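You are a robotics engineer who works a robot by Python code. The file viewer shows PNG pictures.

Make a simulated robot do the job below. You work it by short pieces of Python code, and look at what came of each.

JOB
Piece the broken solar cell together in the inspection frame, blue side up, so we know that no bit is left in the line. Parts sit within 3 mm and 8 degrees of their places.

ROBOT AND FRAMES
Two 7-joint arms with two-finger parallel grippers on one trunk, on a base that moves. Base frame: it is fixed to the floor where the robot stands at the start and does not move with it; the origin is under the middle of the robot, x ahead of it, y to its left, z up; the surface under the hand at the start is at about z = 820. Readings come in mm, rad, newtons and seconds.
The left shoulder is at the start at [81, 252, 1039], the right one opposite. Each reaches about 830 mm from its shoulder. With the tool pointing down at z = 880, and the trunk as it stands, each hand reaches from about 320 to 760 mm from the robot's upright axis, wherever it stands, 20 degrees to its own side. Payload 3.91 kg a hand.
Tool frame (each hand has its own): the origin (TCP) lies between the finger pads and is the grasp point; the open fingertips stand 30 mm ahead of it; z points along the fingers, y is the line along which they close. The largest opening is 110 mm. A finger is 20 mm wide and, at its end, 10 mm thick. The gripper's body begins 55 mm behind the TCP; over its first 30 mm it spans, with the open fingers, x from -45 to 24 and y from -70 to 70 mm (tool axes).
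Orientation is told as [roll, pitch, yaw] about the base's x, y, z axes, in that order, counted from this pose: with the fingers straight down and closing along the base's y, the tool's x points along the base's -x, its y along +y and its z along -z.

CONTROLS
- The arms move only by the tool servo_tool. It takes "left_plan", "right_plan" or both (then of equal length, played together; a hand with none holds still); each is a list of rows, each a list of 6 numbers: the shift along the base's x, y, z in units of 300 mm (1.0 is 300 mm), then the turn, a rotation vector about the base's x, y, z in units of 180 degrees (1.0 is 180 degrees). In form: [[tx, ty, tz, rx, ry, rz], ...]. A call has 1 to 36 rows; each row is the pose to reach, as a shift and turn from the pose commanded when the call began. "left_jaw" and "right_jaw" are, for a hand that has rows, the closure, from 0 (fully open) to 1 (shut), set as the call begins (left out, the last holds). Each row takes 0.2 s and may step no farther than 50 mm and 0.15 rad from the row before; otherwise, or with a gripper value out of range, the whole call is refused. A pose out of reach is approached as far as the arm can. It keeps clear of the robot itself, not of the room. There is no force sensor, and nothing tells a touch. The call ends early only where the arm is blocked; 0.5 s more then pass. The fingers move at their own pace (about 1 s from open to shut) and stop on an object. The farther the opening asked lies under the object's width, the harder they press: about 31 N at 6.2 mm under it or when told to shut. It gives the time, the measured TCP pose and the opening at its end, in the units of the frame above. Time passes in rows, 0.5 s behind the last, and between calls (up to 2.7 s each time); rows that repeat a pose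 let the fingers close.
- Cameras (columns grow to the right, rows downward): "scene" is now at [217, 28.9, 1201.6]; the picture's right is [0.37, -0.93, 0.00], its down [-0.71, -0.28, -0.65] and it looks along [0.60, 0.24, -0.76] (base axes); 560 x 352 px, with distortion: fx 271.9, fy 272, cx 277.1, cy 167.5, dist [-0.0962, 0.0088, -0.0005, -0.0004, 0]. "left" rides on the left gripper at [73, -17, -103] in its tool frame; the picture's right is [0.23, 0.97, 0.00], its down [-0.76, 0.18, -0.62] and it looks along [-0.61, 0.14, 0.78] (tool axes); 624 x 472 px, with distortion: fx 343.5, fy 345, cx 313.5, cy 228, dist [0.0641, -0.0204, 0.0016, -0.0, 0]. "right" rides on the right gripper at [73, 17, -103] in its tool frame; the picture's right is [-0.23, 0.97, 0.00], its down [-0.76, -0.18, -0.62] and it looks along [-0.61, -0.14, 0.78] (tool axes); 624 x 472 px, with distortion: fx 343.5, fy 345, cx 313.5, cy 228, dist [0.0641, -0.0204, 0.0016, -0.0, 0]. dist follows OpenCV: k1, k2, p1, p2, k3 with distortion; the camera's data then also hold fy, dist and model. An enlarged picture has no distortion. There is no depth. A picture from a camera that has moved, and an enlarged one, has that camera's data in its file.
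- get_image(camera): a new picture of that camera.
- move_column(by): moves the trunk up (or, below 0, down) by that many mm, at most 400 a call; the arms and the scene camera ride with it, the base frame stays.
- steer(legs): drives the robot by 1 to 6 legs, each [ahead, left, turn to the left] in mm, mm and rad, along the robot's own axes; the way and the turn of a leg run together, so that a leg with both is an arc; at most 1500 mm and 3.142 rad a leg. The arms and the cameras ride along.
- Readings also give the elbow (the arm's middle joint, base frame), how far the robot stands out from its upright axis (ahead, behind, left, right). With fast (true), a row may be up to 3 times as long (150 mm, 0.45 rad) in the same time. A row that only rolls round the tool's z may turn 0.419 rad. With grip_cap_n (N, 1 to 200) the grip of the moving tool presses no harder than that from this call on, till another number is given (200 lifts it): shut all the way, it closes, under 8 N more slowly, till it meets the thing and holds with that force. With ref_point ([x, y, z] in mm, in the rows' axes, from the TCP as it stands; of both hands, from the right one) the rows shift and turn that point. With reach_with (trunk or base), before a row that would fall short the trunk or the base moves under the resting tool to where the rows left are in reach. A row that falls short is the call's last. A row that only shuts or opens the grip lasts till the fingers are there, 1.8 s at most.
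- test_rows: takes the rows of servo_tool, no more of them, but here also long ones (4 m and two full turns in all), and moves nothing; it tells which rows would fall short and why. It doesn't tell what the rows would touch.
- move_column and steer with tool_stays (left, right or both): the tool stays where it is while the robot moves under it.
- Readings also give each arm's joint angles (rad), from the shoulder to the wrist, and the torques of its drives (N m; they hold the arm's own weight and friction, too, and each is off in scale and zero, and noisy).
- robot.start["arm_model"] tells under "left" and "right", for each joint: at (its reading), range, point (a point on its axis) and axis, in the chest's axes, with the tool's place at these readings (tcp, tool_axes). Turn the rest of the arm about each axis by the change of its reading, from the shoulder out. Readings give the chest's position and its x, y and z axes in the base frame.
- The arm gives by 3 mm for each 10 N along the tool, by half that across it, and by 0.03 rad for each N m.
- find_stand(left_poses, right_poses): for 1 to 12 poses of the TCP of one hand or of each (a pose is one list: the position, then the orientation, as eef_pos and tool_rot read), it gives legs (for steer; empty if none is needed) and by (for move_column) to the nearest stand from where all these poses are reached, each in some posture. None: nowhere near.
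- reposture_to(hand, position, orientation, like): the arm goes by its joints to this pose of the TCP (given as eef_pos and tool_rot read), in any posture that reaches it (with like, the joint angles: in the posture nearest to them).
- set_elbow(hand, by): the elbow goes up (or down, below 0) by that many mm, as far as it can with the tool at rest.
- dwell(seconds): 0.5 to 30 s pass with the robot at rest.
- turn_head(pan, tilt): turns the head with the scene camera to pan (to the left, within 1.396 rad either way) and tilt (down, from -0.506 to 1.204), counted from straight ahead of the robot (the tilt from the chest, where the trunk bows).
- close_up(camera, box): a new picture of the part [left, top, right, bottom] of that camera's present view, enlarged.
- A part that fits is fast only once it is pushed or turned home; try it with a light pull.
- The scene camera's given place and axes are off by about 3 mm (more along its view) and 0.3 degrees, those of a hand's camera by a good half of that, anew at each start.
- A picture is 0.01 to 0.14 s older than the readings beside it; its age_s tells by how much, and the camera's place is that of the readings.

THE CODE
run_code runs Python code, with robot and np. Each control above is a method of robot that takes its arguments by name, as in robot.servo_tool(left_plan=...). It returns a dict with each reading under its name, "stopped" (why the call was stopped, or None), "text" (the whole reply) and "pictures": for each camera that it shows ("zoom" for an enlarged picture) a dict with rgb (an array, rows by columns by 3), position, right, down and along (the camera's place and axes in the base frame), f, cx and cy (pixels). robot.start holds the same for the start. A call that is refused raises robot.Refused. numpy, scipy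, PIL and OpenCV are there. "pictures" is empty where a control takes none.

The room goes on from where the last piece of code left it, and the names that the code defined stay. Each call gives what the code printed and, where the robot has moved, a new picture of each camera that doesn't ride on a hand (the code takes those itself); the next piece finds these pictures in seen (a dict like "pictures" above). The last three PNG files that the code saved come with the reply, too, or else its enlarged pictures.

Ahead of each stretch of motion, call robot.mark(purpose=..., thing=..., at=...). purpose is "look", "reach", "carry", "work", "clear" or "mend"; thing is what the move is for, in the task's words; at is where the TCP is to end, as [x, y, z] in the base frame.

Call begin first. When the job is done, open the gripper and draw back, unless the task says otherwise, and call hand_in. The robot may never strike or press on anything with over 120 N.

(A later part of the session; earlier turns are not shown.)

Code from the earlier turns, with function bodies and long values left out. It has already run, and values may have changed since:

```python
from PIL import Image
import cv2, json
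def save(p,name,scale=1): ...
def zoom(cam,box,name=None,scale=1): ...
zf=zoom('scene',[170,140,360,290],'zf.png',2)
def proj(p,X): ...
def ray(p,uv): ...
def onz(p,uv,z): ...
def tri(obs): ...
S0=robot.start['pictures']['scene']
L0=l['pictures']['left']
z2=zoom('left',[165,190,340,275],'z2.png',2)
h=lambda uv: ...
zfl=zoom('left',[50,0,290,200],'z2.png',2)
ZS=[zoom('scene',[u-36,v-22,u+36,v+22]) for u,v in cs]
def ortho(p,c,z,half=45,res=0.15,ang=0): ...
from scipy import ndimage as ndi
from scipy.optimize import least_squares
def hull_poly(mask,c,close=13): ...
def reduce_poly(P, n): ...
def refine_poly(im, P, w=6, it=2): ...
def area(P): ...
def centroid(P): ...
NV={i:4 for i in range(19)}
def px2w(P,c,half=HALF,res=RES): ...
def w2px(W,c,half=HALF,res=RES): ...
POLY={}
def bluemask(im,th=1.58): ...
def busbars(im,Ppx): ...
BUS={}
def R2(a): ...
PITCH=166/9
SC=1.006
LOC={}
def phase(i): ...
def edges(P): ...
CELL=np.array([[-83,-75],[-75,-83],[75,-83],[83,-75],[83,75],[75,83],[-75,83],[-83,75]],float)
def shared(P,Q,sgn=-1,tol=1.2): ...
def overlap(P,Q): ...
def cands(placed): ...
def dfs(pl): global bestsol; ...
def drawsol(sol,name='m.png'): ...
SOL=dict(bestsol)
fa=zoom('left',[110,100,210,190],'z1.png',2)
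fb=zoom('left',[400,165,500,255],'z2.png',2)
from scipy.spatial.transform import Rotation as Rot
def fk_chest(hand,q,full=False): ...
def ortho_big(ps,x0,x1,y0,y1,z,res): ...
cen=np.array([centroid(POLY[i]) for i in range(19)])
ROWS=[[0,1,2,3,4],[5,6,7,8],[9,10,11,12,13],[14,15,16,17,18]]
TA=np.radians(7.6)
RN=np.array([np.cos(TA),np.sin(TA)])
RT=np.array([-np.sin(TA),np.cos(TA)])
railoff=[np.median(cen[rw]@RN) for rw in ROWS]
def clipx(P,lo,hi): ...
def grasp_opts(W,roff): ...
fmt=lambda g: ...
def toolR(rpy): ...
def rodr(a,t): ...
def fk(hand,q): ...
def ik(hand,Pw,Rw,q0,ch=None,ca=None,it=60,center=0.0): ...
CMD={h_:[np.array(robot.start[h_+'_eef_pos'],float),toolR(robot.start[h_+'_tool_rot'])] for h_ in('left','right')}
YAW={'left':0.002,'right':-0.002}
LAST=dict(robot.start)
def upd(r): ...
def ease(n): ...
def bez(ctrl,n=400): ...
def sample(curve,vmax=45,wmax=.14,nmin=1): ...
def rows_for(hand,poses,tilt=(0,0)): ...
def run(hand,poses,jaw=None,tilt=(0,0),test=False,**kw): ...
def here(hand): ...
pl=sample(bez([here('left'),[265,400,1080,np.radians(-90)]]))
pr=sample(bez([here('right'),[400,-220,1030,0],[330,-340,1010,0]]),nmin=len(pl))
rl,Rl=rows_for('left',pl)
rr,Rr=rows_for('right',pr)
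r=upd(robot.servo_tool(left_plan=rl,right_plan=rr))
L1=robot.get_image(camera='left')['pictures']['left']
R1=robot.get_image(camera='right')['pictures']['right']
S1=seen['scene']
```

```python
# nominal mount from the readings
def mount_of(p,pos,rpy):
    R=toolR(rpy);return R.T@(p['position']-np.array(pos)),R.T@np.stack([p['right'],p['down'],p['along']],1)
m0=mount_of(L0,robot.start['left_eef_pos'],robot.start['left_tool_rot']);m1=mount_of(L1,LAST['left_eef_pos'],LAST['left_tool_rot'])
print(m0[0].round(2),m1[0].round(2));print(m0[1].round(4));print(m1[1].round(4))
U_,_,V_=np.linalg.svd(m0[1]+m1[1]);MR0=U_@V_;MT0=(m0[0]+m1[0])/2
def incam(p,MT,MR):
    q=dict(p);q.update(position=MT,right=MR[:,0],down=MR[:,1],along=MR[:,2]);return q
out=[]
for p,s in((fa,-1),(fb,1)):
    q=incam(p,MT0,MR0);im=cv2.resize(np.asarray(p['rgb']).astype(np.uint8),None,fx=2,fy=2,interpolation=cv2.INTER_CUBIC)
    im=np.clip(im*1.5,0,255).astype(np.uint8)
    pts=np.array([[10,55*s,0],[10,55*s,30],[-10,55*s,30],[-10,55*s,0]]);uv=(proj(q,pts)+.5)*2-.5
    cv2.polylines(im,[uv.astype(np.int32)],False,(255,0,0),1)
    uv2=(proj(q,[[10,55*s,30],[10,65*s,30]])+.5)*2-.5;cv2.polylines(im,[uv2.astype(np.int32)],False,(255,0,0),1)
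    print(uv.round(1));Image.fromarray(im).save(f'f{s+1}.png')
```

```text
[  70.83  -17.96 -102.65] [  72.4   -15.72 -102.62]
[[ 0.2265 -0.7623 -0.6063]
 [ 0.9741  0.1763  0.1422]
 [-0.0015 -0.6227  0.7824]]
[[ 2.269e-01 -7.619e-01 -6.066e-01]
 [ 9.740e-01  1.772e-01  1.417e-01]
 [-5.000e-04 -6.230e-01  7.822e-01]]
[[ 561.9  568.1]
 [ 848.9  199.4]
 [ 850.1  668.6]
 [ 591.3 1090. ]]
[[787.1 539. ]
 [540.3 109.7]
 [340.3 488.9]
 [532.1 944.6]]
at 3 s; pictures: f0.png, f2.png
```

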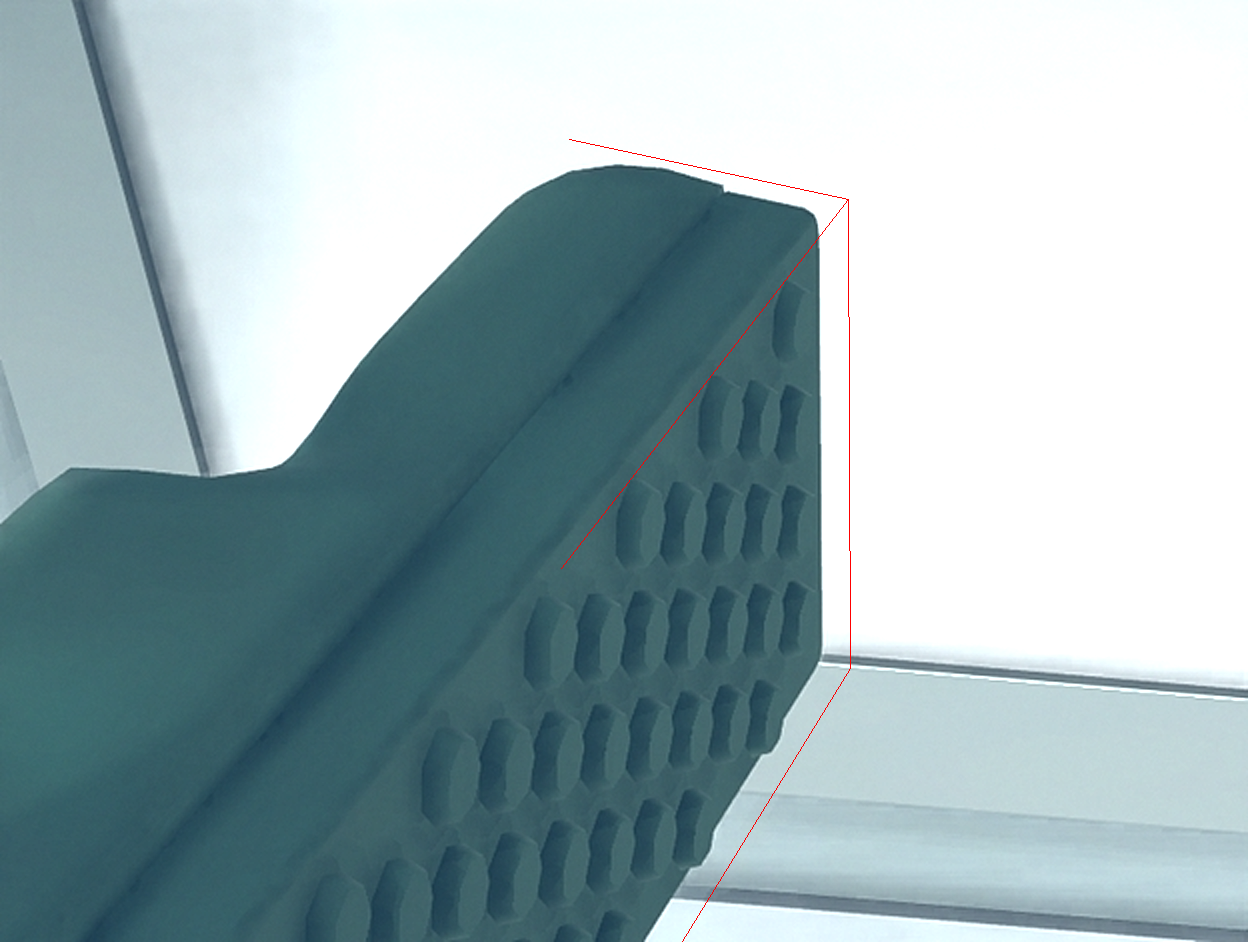

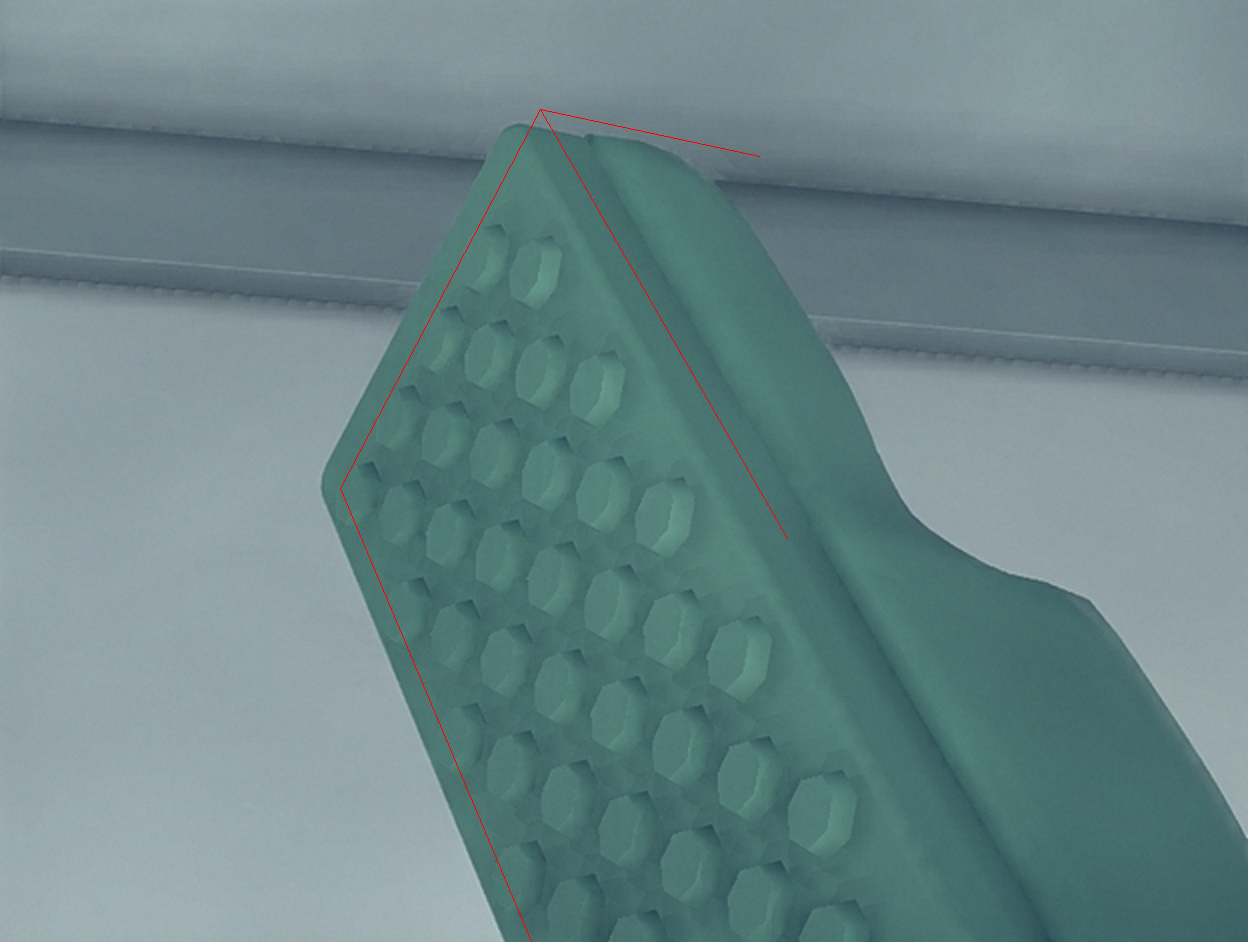

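```python
def edge_pts(p,a,b,w=5,step=2.0,sign=0,ch=None):
    im=np.asarray(p['rgb']).astype(np.float32);g=im.mean(2) if ch is None else ch(im)
    g=cv2.GaussianBlur(g,(0,0),0.7)
    a=np.array(a,float);b=np.array(b,float);L=np.linalg.norm(b-a);t=(b-a)/L;nn=np.array([t[1],-t[0]])
    s=np.arange(0,L,step);o=np.arange(-w,w+.01,.25);Q=a+s[:,None,None]*t+o[None,:,None]*nn
    v=ndi.map_coordinates(g,[Q[...,1],Q[...,0]],order=3,mode='nearest');d=np.gradient(v,axis=1)
    d=np.abs(d) if sign==0 else d*sign
    j=d[:,1:-1].argmax(1)+1;k=np.arange(len(s));den=d[k,j-1]-2*d[k,j]+d[k,j+1]
    oo=o[j]+.25*np.clip(.5*(d[k,j-1]-d[k,j+1])/np.where(np.abs(den)<1e-9,-1e-9,den),-1,1)
    return a+s[:,None]*t+oo[:,None]*nn,d[k,j]*4
def camxy(p,uv): return (np.asarray(uv)-[p['cx'],p['cy']])/p['f']
FOBS=[]
for p,s,ls in((fa,-1,[((818,240),(822,650)),((755,765),(650,933)),((732,193),(798,207))]),(fb,1,[((498,146),(330,462)),((330,512),(500,932)),((532,126),(580,137))])):
    for k,(a,b) in enumerate(ls):
        pts,st=edge_pts(p,h(a),h(b),w=4);FOBS.append((110.0,s,k,camxy(p,pts)))
def finger_res(x,obs,split=False):
    MT=MT0+x[:3];MR=Rot.from_rotvec(x[3:6]).as_matrix()@MR0;res=[]
    for g,s,k,xy in obs:
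        y=s*(g/2+x[6]);wv=10-x[7]
        A,B=[((-10,y,30),(10,y,30)),((-wv,y,0),(-wv,y,30)),((wv,y,30),(wv,y+s*5,30))][k]
        a=MR.T@(np.array(A)-MT);b=MR.T@(np.array(B)-MT);l=np.cross(a,b);l/=np.hypot(l[0],l[1])
        r=(xy@l[:2]+l[2])*150;n=len(r)
        res.append([np.median(r[:n//2]),np.median(r[n//2:])])
    res=np.array(res)
    if split: return res
    return np.r_[res.ravel()/.06,x[:3]/2,x[3:6]/.003,x[6]/.4,x[7]/.3]
fx=least_squares(finger_res,np.zeros(8),args=(FOBS,)).x
print(fx.round(4),(MT0+fx[:3]).round(2));print(finger_res(fx,FOBS,True).round(2))
g1=max([g for g in grasp_opts(POLY[1],railoff[0]) if g['e']==3 and g['isv']],key=lambda g:g['m'])
yaw1=np.arctan2(g1['n'][1],g1['n'][0])-np.pi/2;yaw1=(yaw1+np.pi)%np.pi-np.pi
print(g1['c'],np.degrees(yaw1))
tp=np.r_[g1['c']+[2,0],960]
q,e,el=ik('left',tp,toolR([0,0,yaw1]),[2.26,.64,-1.62,1.45,1.63,-1.57,-.4],center=.05);print(q.round(2),e,el.round())
```

```text
[ 5.1050e-01  1.2834e+00 -2.9110e-01  1.3000e-03 -3.0000e-04 -3.0000e-04
  8.2100e-02  3.9520e-01] [  72.13  -15.56 -102.93]
[[ 0.01  0.02]
 [-0.02 -0.01]
 [-0.01 -0.01]
 [ 0.03 -0.02]
 [ 0.01 -0.02]
 [-0.01 -0.01]]
[607.5185567  224.62691416] -70.92411830635545
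[ 2.43  0.58 -1.69  1.33  1.79 -1.66 -0.49] 1.375344231219296e-13 [ 365.  410. 1116.]
at 3 s; pictures: none, as the robot has not moved
```

```python
MT=MT0+fx[:3];MR=Rot.from_rotvec(fx[3:6]).as_matrix()@MR0
robot.mark(purpose='reach',thing='solar cell shard 1',at=[float(tp[0]),float(tp[1]),868])
r=upd(robot.reposture_to(hand='left',position=[float(v) for v in tp],orientation=[0,0,float(yaw1)],like=[float(v) for v in q]))
print(r['text'])
CMD['left']=[tp.copy(),toolR([0,0,yaw1])];YAW['left']=yaw1
L2=robot.get_image(camera='left')['pictures']['left'];save(L2,'l.png',2)
print(mount_of(L2,LAST['left_eef_pos'],LAST['left_tool_rot']))
```

```text
time: 7.3
left_eef_pos: [609.9, 225.4, 960.8]
left_tool_rot: [0.0, -0.003, -1.237]
left_finger_gap: 110.0
left_joint angles: [2.391, 0.585, -1.604, 1.326, 1.737, -1.705, -0.487]
left_joint torques: [21.82, -1.28, 6.32, -1.14, -0.09, 0.03, -0.05]
left_elbow: [367.3, 409.8, 1101.8]
right_eef_pos: [329.9, -340.2, 1008.8]
right_tool_rot: [-0.001, 0.0, -0.002]
right_finger_gap: 109.9
right_joint angles: [2.454, 1.37, -1.26, 2.327, -1.091, 1.95, -2.08]
right_joint torques: [7.78, -1.8, 7.94, -3.23, -0.43, -0.18, 0.03]
right_elbow: [170.5, -571.2, 1074.5]
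trunk travel left (down, up): [-300.0, 214.0]
robot x, y, heading: [2.5, -3.0, 0.002]
stands out: [680.0, 316.0, 480.0, 642.0]
chest position: [64.7, 0.1, 1048.4]
chest axes: [[0.8317, -0.0001, -0.5552], [0.0, 1.0, -0.0001], [0.5552, 0.0001, 0.8317]]
head pan, tilt: [0.382, 0.866]
(array([  73.10289275,  -16.66755747, -103.41977374]), array([[ 2.26498500e-01, -7.62181542e-01, -6.06464529e-01],
       [ 9.73966041e-01,  1.76859704e-01,  1.41335529e-01],
       [-4.79496638e-04, -6.22716261e-01,  7.82422912e-01]]))
at 7 s; pictures: scene, l.png
```

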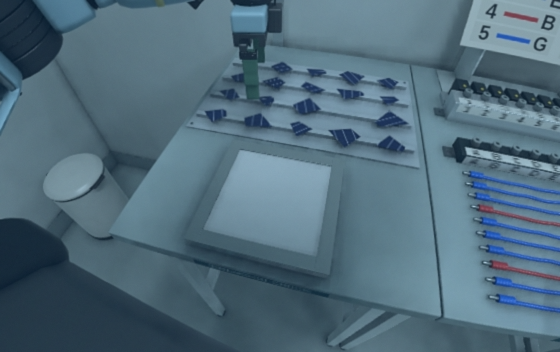

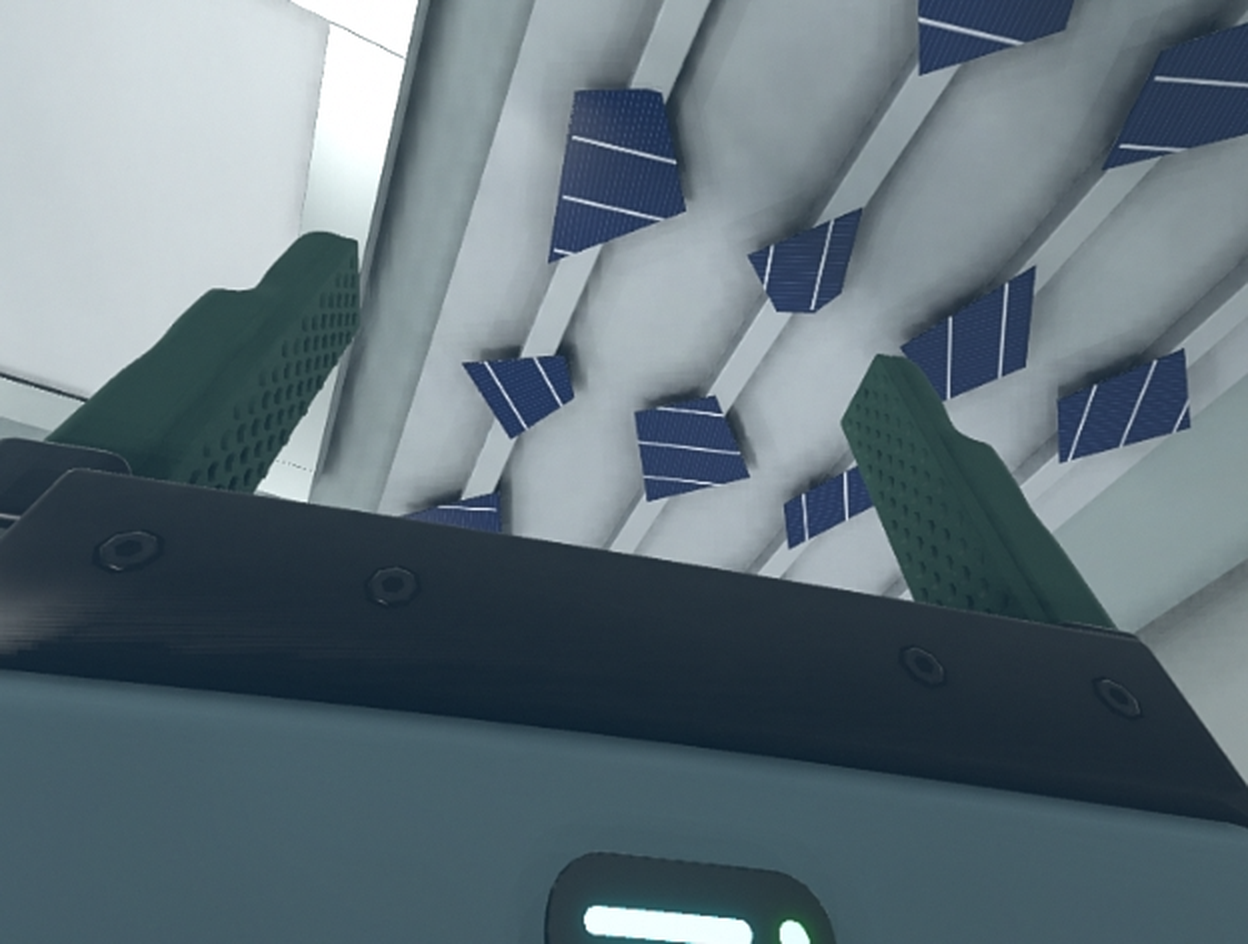

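```python
def calib(p,P=None):
    # picture with the calibrated mount; the tool's place is the commanded one, its turn the measured one
    Rc=np.stack([p['right'],p['down'],p['along']],1);U_,_,V_=np.linalg.svd(Rc);Rc=U_@V_
    Rt=Rc@MR0.T;P=CMD['left'][0] if P is None else P
    q=dict(p);Rn=Rt@MR;q.update(position=P+Rt@MT,right=Rn[:,0],down=Rn[:,1],along=Rn[:,2],Rt=Rt,Pt=np.array(P),rawpos=np.array(p['position']))
    return q
def hand_pic(): return calib(robot.get_image(camera='left')['pictures']['left'])
def zoom_at(full,X,margin=12):
    uv=proj(full,X);lo=uv.min(0)-margin;hi=uv.max(0)+margin
    box=[int(max(0,lo[0])),int(max(0,lo[1])),int(min(623,hi[0])),int(min(471,hi[1]))]
    return calib(zoom('left',box))
def z3(W,z): return np.c_[W,np.full(len(W),z)]
def rect(p,c,ang,z,half=42,res=0.1):
    # top view; columns = along ang (a), rows = across (b)
    g=np.arange(-half,half+1e-6,res);A,B=np.meshgrid(g,g);R=R2(ang)
    X=np.stack([c[0]+R[0,0]*A+R[0,1]*B,c[1]+R[1,0]*A+R[1,1]*B,np.full_like(A,z)],-1).reshape(-1,3)
    uv=proj(p,X).reshape(len(g),len(g),2).astype(np.float32)
    return cv2.remap(np.asarray(p['rgb']).astype(np.uint8),uv[...,0],uv[...,1],cv2.INTER_CUBIC),g
def texture(im,g,mask):
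    # busbar centre lines and fine lines inside mask
    G=im[...,1].astype(np.float32);res=g[1]-g[0];med=np.median(G[mask]);top=np.percentile(G[mask],99.3)
    w=(G>med+.5*(top-med))&mask;lab,n=ndi.label(w);bars=[]
    for k in range(1,n+1):
        ys,xs=np.nonzero(lab==k)
        if np.ptp(xs)*res<6 or len(xs)*res*res<3: continue
        k1=np.polyfit(xs,ys,1);cols=np.arange(xs.min()+int(2.5/res),xs.max()-int(2.5/res));o=np.arange(-int(1.4/res),int(1.4/res)+1)
        if len(cols)<10: continue
        yy=np.round(np.polyval(k1,cols)).astype(int)[:,None]+o
        v=np.clip(G[yy,cols[:,None]]-med-.2*(top-med),0,.6*(top-med));ok=mask[yy,cols[:,None]].all(1)
        if ok.sum()<10: continue
        bars.append(np.stack([g[cols],g[0]+res*(v*yy).sum(1)/(v.sum(1)+1e-9)],1)[ok])
    m2=mask&~cv2.dilate(w.astype(np.uint8),np.ones((15,15),np.uint8)).astype(bool)
    hp=(G-cv2.GaussianBlur(G*m2,(0,0),15)/(cv2.GaussianBlur(m2.astype(np.float32),(0,0),15)+1e-6))
    ys,xs=np.nonzero(m2);s=slice(None,None,3);v=np.clip(hp[ys,xs],-15,25)[s];a=g[xs][s];b=g[ys][s]
    return bars,(a,b,v)
def fine_fit(f,p0=None):
    a,b,v=f
    F=lambda k:np.sum(v*np.exp(2j*np.pi*(k[0]*a+k[1]*b)))
    ks=np.arange(.3,.7,.005) if p0 is None else 1/p0*np.arange(.96,1.041,.01)
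    best=max(((abs(F((k,l))),k,l) for k in ks for l in(-.015,0,.015)))
    from scipy.optimize import minimize
    k=minimize(lambda k:-abs(F(k*.01))/best[0],np.array(best[1:])*100,method='Nelder-Mead',options=dict(xatol=1e-3,fatol=1e-7,initial_simplex=np.array(best[1:])*100+np.array([[0,0],[.3,0],[0,.3]]))).x*.01
    return k,np.angle(F(k))/2/np.pi,abs(F(k))/len(v)
def bars_fit(bars):
    b0=[b[:,1].mean() for b in bars];idx=np.round((np.array(b0)-min(b0))/PITCH)
    A=np.vstack([np.c_[np.ones(len(b)),b[:,0],np.full(len(b),k)] for b,k in zip(bars,idx)]);y=np.concatenate([b[:,1] for b in bars])
    if len(set(idx))==1:
        x=np.linalg.lstsq(A[:,:2],y,rcond=None)[0];return np.r_[x,np.nan]
    return np.linalg.lstsq(A,y,rcond=None)[0]
H2=calib(L2);tiles=[];HZ={}
for i in (1,2,6,7,15):
    c=centroid(POLY[i])+[3,0]
    p=zoom_at(H2,z3(POLY[i]+[3,0],838),16);HZ[i]=p
    im,g=rect(p,c,BUS[i][0],838)
    P=refine_poly(im,reduce_poly(hull_poly(bluemask(im,1.35),(420,420),31),NV[i]),w=8,it=3)
    m=np.zeros(im.shape[:2],np.uint8);cv2.fillPoly(m,[np.round(P).astype(np.int32)],1);m=cv2.erode(m,np.ones((11,11),np.uint8))>0
    bars,f=texture(im,g,m);x=bars_fit(bars);k,ph,amp=fine_fit(f)
    Hc=p['position'][2]-838
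    print(i,'f',p['f'],'bars',x.round(4),'z',(p['position'][2]-Hc*PITCH/x[2]).round(2),'fine',(1/k[0]).round(4),(k[1]/k[0]).round(4),amp.round(1),'ratio',(x[2]*k[0]).round(4),(166/(PITCH/x[2]/k[0])).round(2), 'c',(c+R2(BUS[i][0])@(centroid(P)*.1-42)-centroid(POLY[i])).round(1))
    t=im.copy();cv2.polylines(t,[(P*16).astype(np.int32)],True,(255,0,0),1,cv2.LINE_AA,4);tiles.append(t[100:-100,100:-100])
Image.fromarray(np.vstack([np.hstack(tiles[:2]),np.hstack(tiles[2:4])])).save('m.png')
```

```text
1 f 1376.1 bars [-9.01870e+00 -1.60000e-03  1.79888e+01] z 832.31 fine 1.901 -0.0023 2.9 ratio 9.4631 85.17 c [2.  0.2]
2 f 2168.9 bars [-6.13090e+00 -1.30000e-03  1.79974e+01] z 832.42 fine 1.8907 -0.0027 3.2 ratio 9.5187 85.67 c [1.8 1.8]
6 f 1886.0 bars [-1.52545e+01 -1.60000e-03  1.80095e+01] z 832.57 fine 1.893 -0.0003 2.7 ratio 9.5138 85.62 c [ 0.  -5.4]
7 f 1893.2 bars [-1.30578e+01 -3.00000e-04  1.79290e+01] z 831.54 fine 1.8972 -0.0017 3.4 ratio 9.4502 85.05 c [0.3 1.7]
15 f 1841.1 bars [-1.90012e+01 -4.70000e-03  1.79384e+01] z 831.66 fine 1.8868 -0.0006 3.2 ratio 9.5074 85.57 c [-3.  -0.9]
at 7 s; pictures: m.png
```

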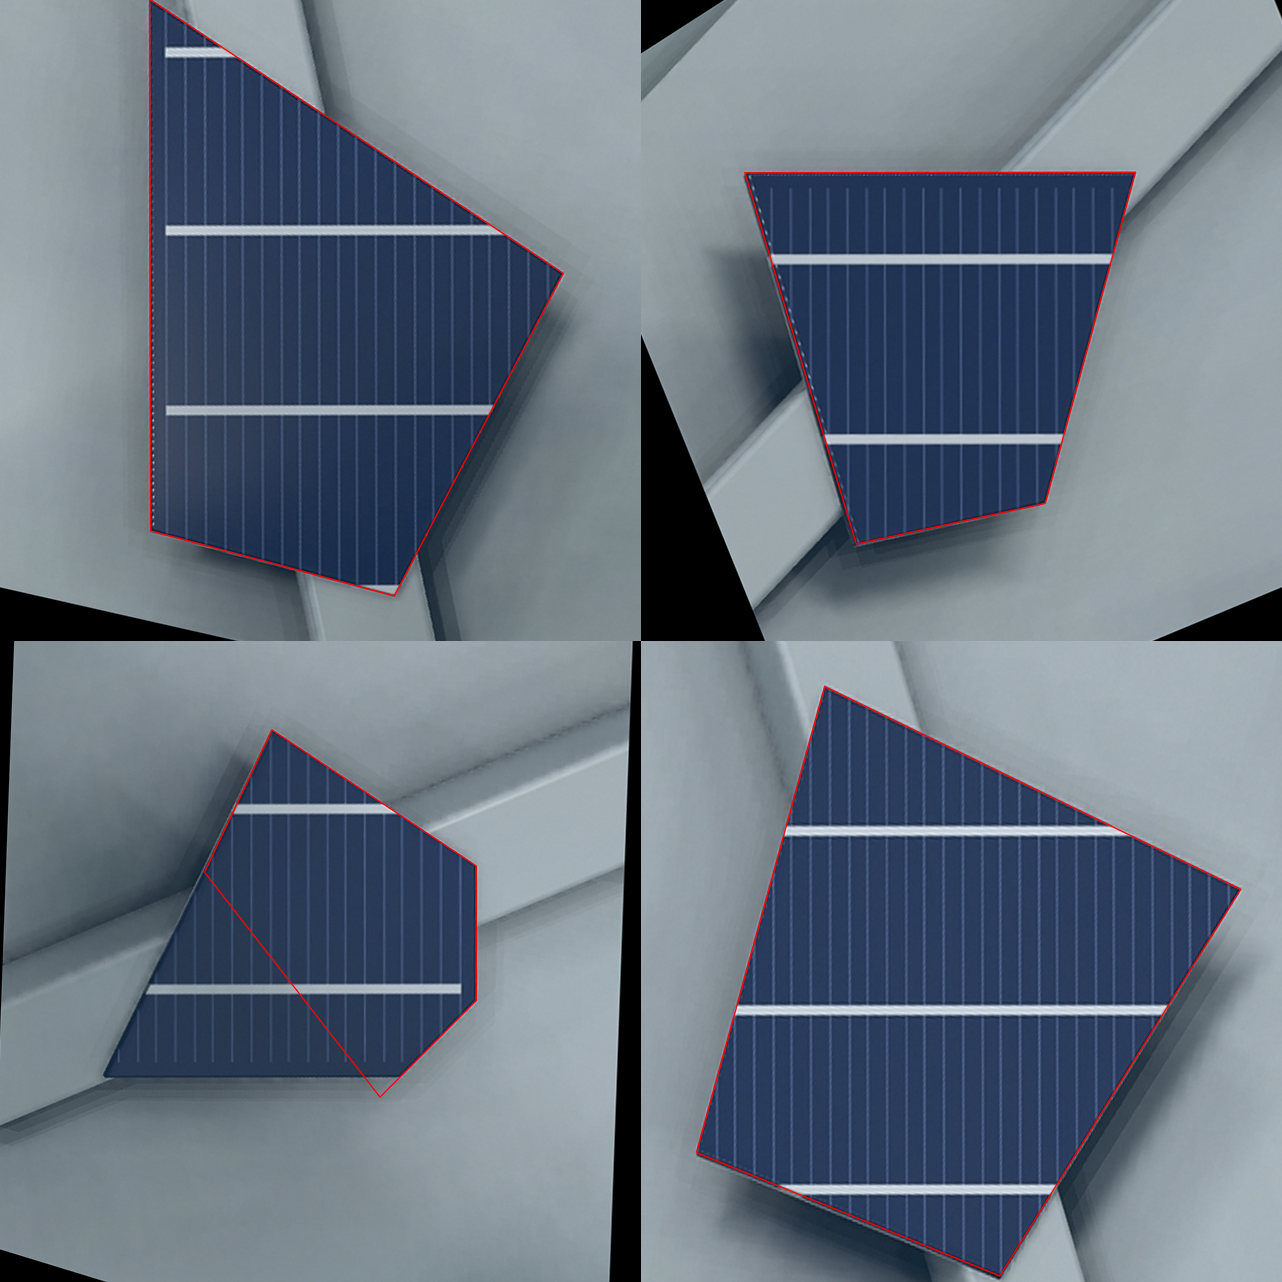

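```python
def fitpoly_known(im,g,Q,search=6.0):
    # Q: expected polygon in the top view (mm); finds the shift by darkness, then fits the edges
    res=g[1]-g[0];G=cv2.GaussianBlur(im[...,1].astype(np.float32),(0,0),2)
    bl=cv2.GaussianBlur(im[...,2].astype(np.float32)-im[...,1],(0,0),2)
    P=(Q-g[0])/res;m=np.zeros(G.shape,np.uint8);cv2.fillPoly(m,[np.round(P).astype(np.int32)],1)
    ring=cv2.dilate(m,np.ones((31,31),np.uint8))-m;inn=m-cv2.erode(m,np.ones((31,31),np.uint8))
    T=(inn/inn.sum()-ring/ring.sum()).astype(np.float32);n=int(search/res)
    sc=cv2.matchTemplate(cv2.copyMakeBorder(bl,n,n,n,n,cv2.BORDER_REPLICATE),T,cv2.TM_CCORR)
    dy,dx=np.unravel_index(sc.argmax(),sc.shape);P=P+[dx-n,dy-n]
    return refine_poly(im,refine_poly(im,P,w=12,it=1),w=7,it=2)*res+g[0]
def pmask(Q,g,er=.5):
    res=g[1]-g[0];m=np.zeros((len(g),len(g)),np.uint8);cv2.fillPoly(m,[np.round((Q-g[0])/res).astype(np.int32)],1)
    k=2*int(er/res)+1;return cv2.erode(m,np.ones((k,k),np.uint8))>0
Z2c=calib(z2,np.array(robot.start['left_eef_pos']))
print(Z2c['position'],H2['position'],H2['rawpos'],Z2c['rawpos'])
for i in (1,2,6):
    out=[]
    for p in (Z2c,HZ[i]):
        c=centroid(POLY[i])+[5,1]
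        im,g=rect(p,c,BUS[i][0],832);Q=fitpoly_known(im,g,LOC[i])
        bars,f=texture(im,g,pmask(Q,g));x=bars_fit(bars)
        out.append((p['position'][2]-832,x[2],np.sqrt(abs(area(Q))),c+R2(BUS[i][0])@centroid(Q)))
    (H0,p0,a0,c0),(H1,p1,a1,c1)=out
    f=lambda p0,p1:832-(p0-p1)/(p1/H1-p0/H0)
    print(i,'pitch',p0.round(3),p1.round(3),'z',f(p0,p1).round(2),'size',a0.round(2),a1.round(2),'z',f(a0,a1).round(2),c0.round(1),c1.round(1))
```

```text
[ 263.72243643  255.86947653 1266.38395247] [ 571.15645753  287.98948219 1062.7256343 ] [ 570.1  289.3 1064. ] [ 265.   253.5 1266.1]
1 pitch 18.458 18.451 z 831.79 size 40.44 40.37 z 831.16 [604.4 227.4] [604.3 226.5]
2 pitch 18.486 18.482 z 831.9 size 32.91 32.86 z 831.24 [616.5 138.2] [616.3 137.3]
6 pitch 18.431 18.492 z 833.61 size 29.76 29.68 z 830.57 [677.5 237.4] [677.7 236.6]
at 7 s; pictures: none, as the robot has not moved
```

```python
ZSH=832.0
HC={}
for i in (1,2,6,7,15):
    c=centroid(POLY[i])+[5,1];im,g=rect(HZ[i],c,BUS[i][0],ZSH);Q=fitpoly_known(im,g,LOC[i]);HC[i]=c+R2(BUS[i][0])@centroid(Q)
# scene busbar lines as 3D points on the old plane
SB={}
for i in range(19):
    c=centroid(POLY[i]);im,g=rect(ZS[i],c,BUS[i][0],841);bars,f=texture(im,g,pmask(LOC[i]/SC,g,.6))
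    SB[i]=[]
    for b in bars:
        k=np.polyfit(b[:,0],b[:,1],1);e=np.array([b[:,0].min(),b[:,0].max()]);SB[i].append(c+np.c_[e,np.polyval(k,e)]@R2(BUS[i][0]).T)
def scorr(x,W):
    d=z3(W,841)-S0['position'];d=d@Rot.from_rotvec(x[3:6]).as_matrix().T;o=S0['position']+x[:3]
    return (o+d*((ZSH-o[2])/d[:,2])[:,None])[:,:2]
def barinfo(segs):
    d=sum((s[1]-s[0])*np.linalg.norm(s[1]-s[0])**2 for s in segs);d/=np.linalg.norm(d);n=np.array([-d[1],d[0]])
    return np.arctan2(d[1],d[0]),np.array([s.mean(0)@n for s in segs]),np.array([np.linalg.norm(s[1]-s[0]) for s in segs])
def sres(x):
    r=[]
    for i in range(19):
        an,o,Ls=barinfo([scorr(x,s) for s in SB[i]]);o=np.sort(o[Ls>8])
        if len(o)>1: k=round((o[-1]-o[0])/PITCH);r.append(((o[-1]-o[0])-k*PITCH)/.07)
    for i,c in HC.items(): r+=list((centroid(scorr(x,POLY[i]))-c)/.4)
    return np.r_[r,x[:3]/4,x[3:]/.006]
sx=least_squares(sres,np.zeros(6),loss='soft_l1').x;print(sx.round(4));print(sres(sx).round(1))
WP={i:scorr(sx,POLY[i]) for i in range(19)}
cen=np.array([centroid(WP[i]) for i in range(19)])
k=np.mean([np.polyfit(cen[rw,1],cen[rw,0],1)[0] for rw in(ROWS[0],ROWS[2],ROWS[3])]);TA=-np.arctan(k);RN=np.array([np.cos(TA),np.sin(TA)]);RT=np.array([-np.sin(TA),np.cos(TA)])
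print(np.degrees(TA));print(np.c_[cen@RN,cen@RT].round(1))
railoff=[np.median(cen[rw]@RN) for rw in ROWS]
# shapes in cell axes: SHP[i] polygon about its own origin, b-phase from the busbars
SHP={};ANG={};BPH={};VIEW={}
for i in range(19):
    s=SOL[i][0];an,o,Ls=barinfo([scorr(sx,q_) for q_ in SB[i]]);c=cen[i]
    n=np.array([-np.sin(an),np.cos(an)]);ph=np.angle((Ls*np.exp(2j*np.pi*(o-c@n)/PITCH)).sum())/2/np.pi*PITCH
    ANG[i]=an+(0 if s>0 else np.pi);SHP[i]=(WP[i]-c)@R2(-ANG[i]).T;BPH[i]=ph*s
    VIEW[i]=R2(-ANG[i])@(S0['position'][:2]-c)/(S0['position'][2]-ZSH)
def layout(SHP,T0_,exact=()):
    PP={i:SHP[i]+T0_[i] for i in SHP};con=[]
    for i in range(19):
        for e,(a,b) in enumerate(edges(PP[i])):
            L=np.linalg.norm(b-a);t=(b-a)/L
            for j in list(range(i+1,19))+[-1]:
                for f,(c,d) in enumerate(edges(CELL if j<0 else PP[j])):
                    u=(d-c)/np.linalg.norm(d-c)
                    if (1 if j<0 else -1)*(u@t)<np.cos(np.radians(4)): continue
                    s0,s1=sorted([(c-a)@t,(d-a)@t]);lo,hi=max(0,s0),min(L,s1)
                    if hi-lo<5 or abs((a+t*(lo+hi)/2-c)@np.array([u[1],-u[0]]))>3: continue
                    for s in(lo+.2*(hi-lo),hi-.2*(hi-lo)): con.append((i,e,s/L,j,f))
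    def res(x):
        T=x[:38].reshape(19,2);gap,th,bl=x[38:41];r=[]
        for i,e,s,j,f in con:
            P=SHP[i]+T[i];a,b=P[e],P[(e+1)%len(P)];t=(b-a)/np.linalg.norm(b-a);n=np.array([t[1],-t[0]]);m=a+s*(b-a)
            bias=0 if i in exact else bl+th*max(0,n@VIEW[i])
            Q=CELL if j<0 else SHP[j]+T[j];c,d=Q[f],Q[(f+1)%len(Q)];u=(d-c)/np.linalg.norm(d-c);nu=np.array([u[1],-u[0]])
            if j<0: dist=-(m-c)@nu+bias-gap/2
            else: dist=(m-c)@nu+bias+(0 if j in exact else bl+th*max(0,nu@VIEW[j]))-gap
            r.append(dist/(.08 if i in exact and (j<0 or j in exact) else .2))
        for i in range(19): r.append(((T[i][1]+BPH[i]+PITCH/2)%PITCH-PITCH/2)/.05)
        return np.r_[r,(gap-.6)/.5,(th-.3)/.5,bl/.1]
    x=least_squares(res,np.r_[np.array([T0_[i] for i in range(19)]).ravel(),.6,.3,0],loss='soft_l1').x
    return {i:x[2*i:2*i+2] for i in range(19)},x[38:],res(x)
TC,gp,rs=layout(SHP,{i:SOL[i][1] for i in range(19)})
print(gp.round(3),np.abs(rs).mean().round(2),np.abs(rs).max().round(2));print({i:TC[i].round(1).tolist() for i in TC})
drawsol({i:(SOL[i][0],TC[i],SHP[i]+TC[i]) for i in range(19)})
```

```text
Traceback (most recent call last):
  File "code27", line 26, in <module>
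    sx=least_squares(sres,np.zeros(6),loss='soft_l1').x;print(sx.round(4));print(sres(sx).round(1))
       ~~~~~~~~~~~~~^^^^^^^^^^^^^^^^^^^^^^^^^^^^^^^^^
ValueError: could not broadcast input array from shape (30,) into shape (34,)
at 7 s; pictures: none, as the robot has not moved
```

```python
for i in range(19): SB[i]=[s for s in SB[i] if np.linalg.norm(s[1]-s[0])>2]
LONG={i:[s for s in SB[i] if np.linalg.norm(s[1]-s[0])>6] for i in range(19)}
def sres(x):
    r=[]
    for i in range(19):
        if len(LONG[i])>1:
            an,o,Ls=barinfo([scorr(x,s) for s in LONG[i]]);o=np.sort(o);k=round((o[-1]-o[0])/PITCH);r.append(((o[-1]-o[0])-k*PITCH)/.07)
    for i,c in HC.items(): r+=list((centroid(scorr(x,POLY[i]))-c)/.4)
    return np.r_[r,x[:3]/4,x[3:]/.006]
sx=least_squares(sres,np.zeros(6),loss='soft_l1',x_scale=[1,1,1,.002,.002,.002]).x;print(sx.round(4));print(sres(sx).round(1))
WP={i:scorr(sx,POLY[i]) for i in range(19)}
cen=np.array([centroid(WP[i]) for i in range(19)])
k=np.mean([np.polyfit(cen[rw,1],cen[rw,0],1)[0] for rw in(ROWS[0],ROWS[2],ROWS[3])]);TA=-np.arctan(k);RN=np.array([np.cos(TA),np.sin(TA)]);RT=np.array([-np.sin(TA),np.cos(TA)])
print(np.degrees(TA));print(np.c_[cen@RN,cen@RT].round(1).tolist())
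railoff=[np.median(cen[rw]@RN) for rw in ROWS]
SHP={};ANG={};BPH={};VIEW={}
for i in range(19):
    s=SOL[i][0];an,o,Ls=barinfo([scorr(sx,q_) for q_ in SB[i]]);c=cen[i]
    n=np.array([-np.sin(an),np.cos(an)]);ph=np.angle((Ls*np.exp(2j*np.pi*(o-c@n)/PITCH)).sum())/2/np.pi*PITCH
    ANG[i]=an+(0 if s>0 else np.pi);SHP[i]=(WP[i]-c)@R2(-ANG[i]).T;BPH[i]=ph*s
    VIEW[i]=R2(-ANG[i])@(S0['position'][:2]-c)/(S0['position'][2]-ZSH)
def layout(SHP,T0_,exact=()):
    PP={i:SHP[i]+T0_[i] for i in SHP};con=[]
    for i in range(19):
        for e,(a,b) in enumerate(edges(PP[i])):
            L=np.linalg.norm(b-a);t=(b-a)/L
            for j in list(range(i+1,19))+[-1]:
                for f,(c,d) in enumerate(edges(CELL if j<0 else PP[j])):
                    u=(d-c)/np.linalg.norm(d-c)
                    if (1 if j<0 else -1)*(u@t)<np.cos(np.radians(4)): continue
                    if j<0 and np.linalg.norm(d-c)<20: continue
                    s0,s1=sorted([(c-a)@t,(d-a)@t]);lo,hi=max(0,s0),min(L,s1)
                    if hi-lo<5 or abs((a+t*(lo+hi)/2-c)@np.array([u[1],-u[0]]))>3: continue
                    for s in(lo+.2*(hi-lo),hi-.2*(hi-lo)): con.append((i,e,s/L,j,f))
    def res(x):
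        T=x[:38].reshape(19,2);gap,th,bl=x[38:41];r=[]
        for i,e,s,j,f in con:
            P=SHP[i]+T[i];a,b=P[e],P[(e+1)%len(P)];t=(b-a)/np.linalg.norm(b-a);n=np.array([t[1],-t[0]]);m=a+s*(b-a)
            bias=0 if i in exact else bl+th*max(0,n@VIEW[i])
            Q=CELL if j<0 else SHP[j]+T[j];c,d=Q[f],Q[(f+1)%len(Q)];u=(d-c)/np.linalg.norm(d-c);nu=np.array([u[1],-u[0]])
            if j<0: dist=-(m-c)@nu+bias-gap/2
            else: dist=(m-c)@nu+bias+(0 if j in exact else bl+th*max(0,nu@VIEW[j]))-gap
            r.append(dist/(.08 if i in exact and (j<0 or j in exact) else .2))
        for i in range(19): r.append(((T[i][1]+BPH[i]+PITCH/2)%PITCH-PITCH/2)/.05)
        return np.r_[r,(gap-.6)/.5,(th-.3)/.5,bl/.1]
    x=least_squares(res,np.r_[np.array([T0_[i] for i in range(19)]).ravel(),.6,.3,0],loss='soft_l1').x
    return {i:x[2*i:2*i+2] for i in range(19)},x[38:],res(x)
TC,gp,rs=layout(SHP,{i:SOL[i][1] for i in range(19)})
print(gp.round(3),np.abs(rs).mean().round(2),np.abs(rs).max().round(2));print({i:TC[i].round(1).tolist() for i in TC})
drawsol({i:(SOL[i][0],TC[i],SHP[i]+TC[i]) for i in range(19)})
```

```text
[ 5.3870e-01 -1.2806e+00 -4.6261e+00 -3.1000e-03  2.5000e-03 -1.2000e-03]
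[ 0.8  0.2  0.4 -0.8  1.2 -2.1  0.8  0.9  1.3 -2.2  0.5  0.3 -1.1  0.5
 -2.3  0.6  1.8 -1.   0.1  0.3  0.3  0.1 -0.7  0.   0.2 -0.2 -0.  -0.1
  0.1 -0.3 -1.2 -0.5  0.4 -0.2]
7.762103077685223
[[629.2, 233.0], [629.4, 142.9], [629.3, 52.9], [629.2, -37.2], [629.2, -127.4], [706.8, 231.4], [703.2, 142.9], [703.3, 52.7], [703.1, -127.7], [777.2, 232.8], [777.2, 142.9], [777.4, 52.6], [777.4, -37.4], [777.3, -127.5], [851.5, 232.7], [851.4, 142.6], [851.4, 52.6], [851.4, -37.4], [851.4, -127.4]]
[ 0.675  0.592 -0.006] 0.52 2.94
{0: [-66.6, 60.8], 1: [-66.6, -27.3], 2: [-2.9, 67.0], 3: [62.8, -0.2], 4: [27.3, 57.7], 5: [-8.8, -44.2], 6: [-65.6, -68.5], 7: [25.9, -20.9], 8: [17.9, 24.4], 9: [66.6, 41.1], 10: [38.3, -63.9], 11: [-39.2, -61.8], 12: [68.1, -50.9], 13: [2.5, -70.0], 14: [-36.4, 68.9], 15: [-29.2, 32.3], 16: [58.0, 68.9], 17: [-25.2, -11.8], 18: [-64.2, 18.1]}
at 7 s; pictures: m.png
```

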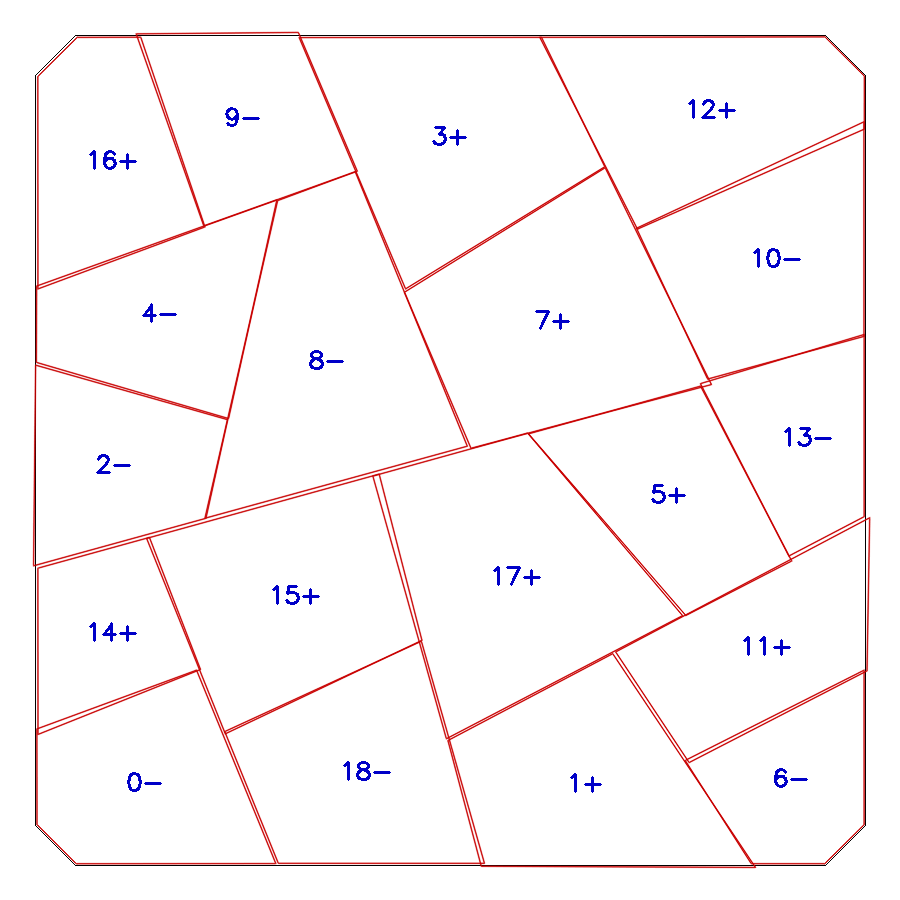

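```python
def scal(p):
    q=dict(p);R=Rot.from_rotvec(sx[3:6]).as_matrix()
    q.update(position=S0['position']+sx[:3],right=R@p['right'],down=R@p['down'],along=R@p['along']);return q
zfc=scal(zf);zflc=calib(zfl,np.array(robot.start['left_eef_pos']));L1c=calib(L1,np.array([265,400,1080.]))
fz=calib(zoom('left',[110,0,230,90],'z1.png',2));fz2=calib(zoom('left',[0,150,110,230],'z2.png',2))
print(tri([(zfc,h((451,45))),(zflc,h((986,794))),(H2,h((329,24)))]))
print(tri([(zflc,h((986,794))),(H2,h((329,24)))]))
print(tri([(zfc,h((280,408))),(zflc,h((970,145)))]))
print(tri([(zfc,h((797,533))),(zflc,h((211,65)))]))
for z in (828,830,832,834):
    a=onz(zfc,[h((451,45)),h((863,121)),h((797,533)),h((280,408))],z)[:,:2];b=onz(zflc,[h((986,794)),h((211,65)),h((970,145))],z)[:,:2]
    print(z,np.linalg.norm(a-np.roll(a,1,0),axis=1).round(1),np.c_[a@RN,a@RT].round(1).tolist(),np.c_[b@RN,b@RT].round(1).tolist())
```

```text
(array([516.4682512 , 220.21179334, 836.07377259]), [0.2731444349192853, 0.9269724983971603, 0.8022926228152536])
(array([516.46148079, 220.39959781, 836.71130906]), [0.8233503180430046, 0.8233503180430095])
(array([350.2272823 , 198.06689422, 834.87671487]), [0.42198126631767163, 0.42198126631763777])
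(array([372.8237073 ,  31.07832068, 835.39649983]), [0.0878780270665287, 0.08787802706657664])
828 [171.2 171.6 171.9 171.6] [[548.4, 151.6], [548.7, -20.0], [376.9, -20.0], [377.1, 151.7]] [[546.3, 148.1], [374.9, -23.6], [374.6, 148.0]]
830 [170.3 170.6 170.9 170.7] [[546.6, 150.8], [546.9, -19.9], [376.0, -19.9], [376.3, 150.9]] [[545.1, 148.4], [374.5, -22.5], [374.3, 148.4]]
832 [169.4 169.7 170.  169.8] [[544.8, 149.9], [545.1, -19.8], [375.1, -19.8], [375.4, 150.0]] [[544.0, 148.7], [374.1, -21.4], [373.9, 148.7]]
834 [168.5 168.8 169.1 168.9] [[543.0, 149.1], [543.4, -19.7], [374.3, -19.7], [374.6, 149.2]] [[542.8, 149.0], [373.8, -20.3], [373.5, 149.0]]
at 7 s; pictures: z1.png, z2.png
```

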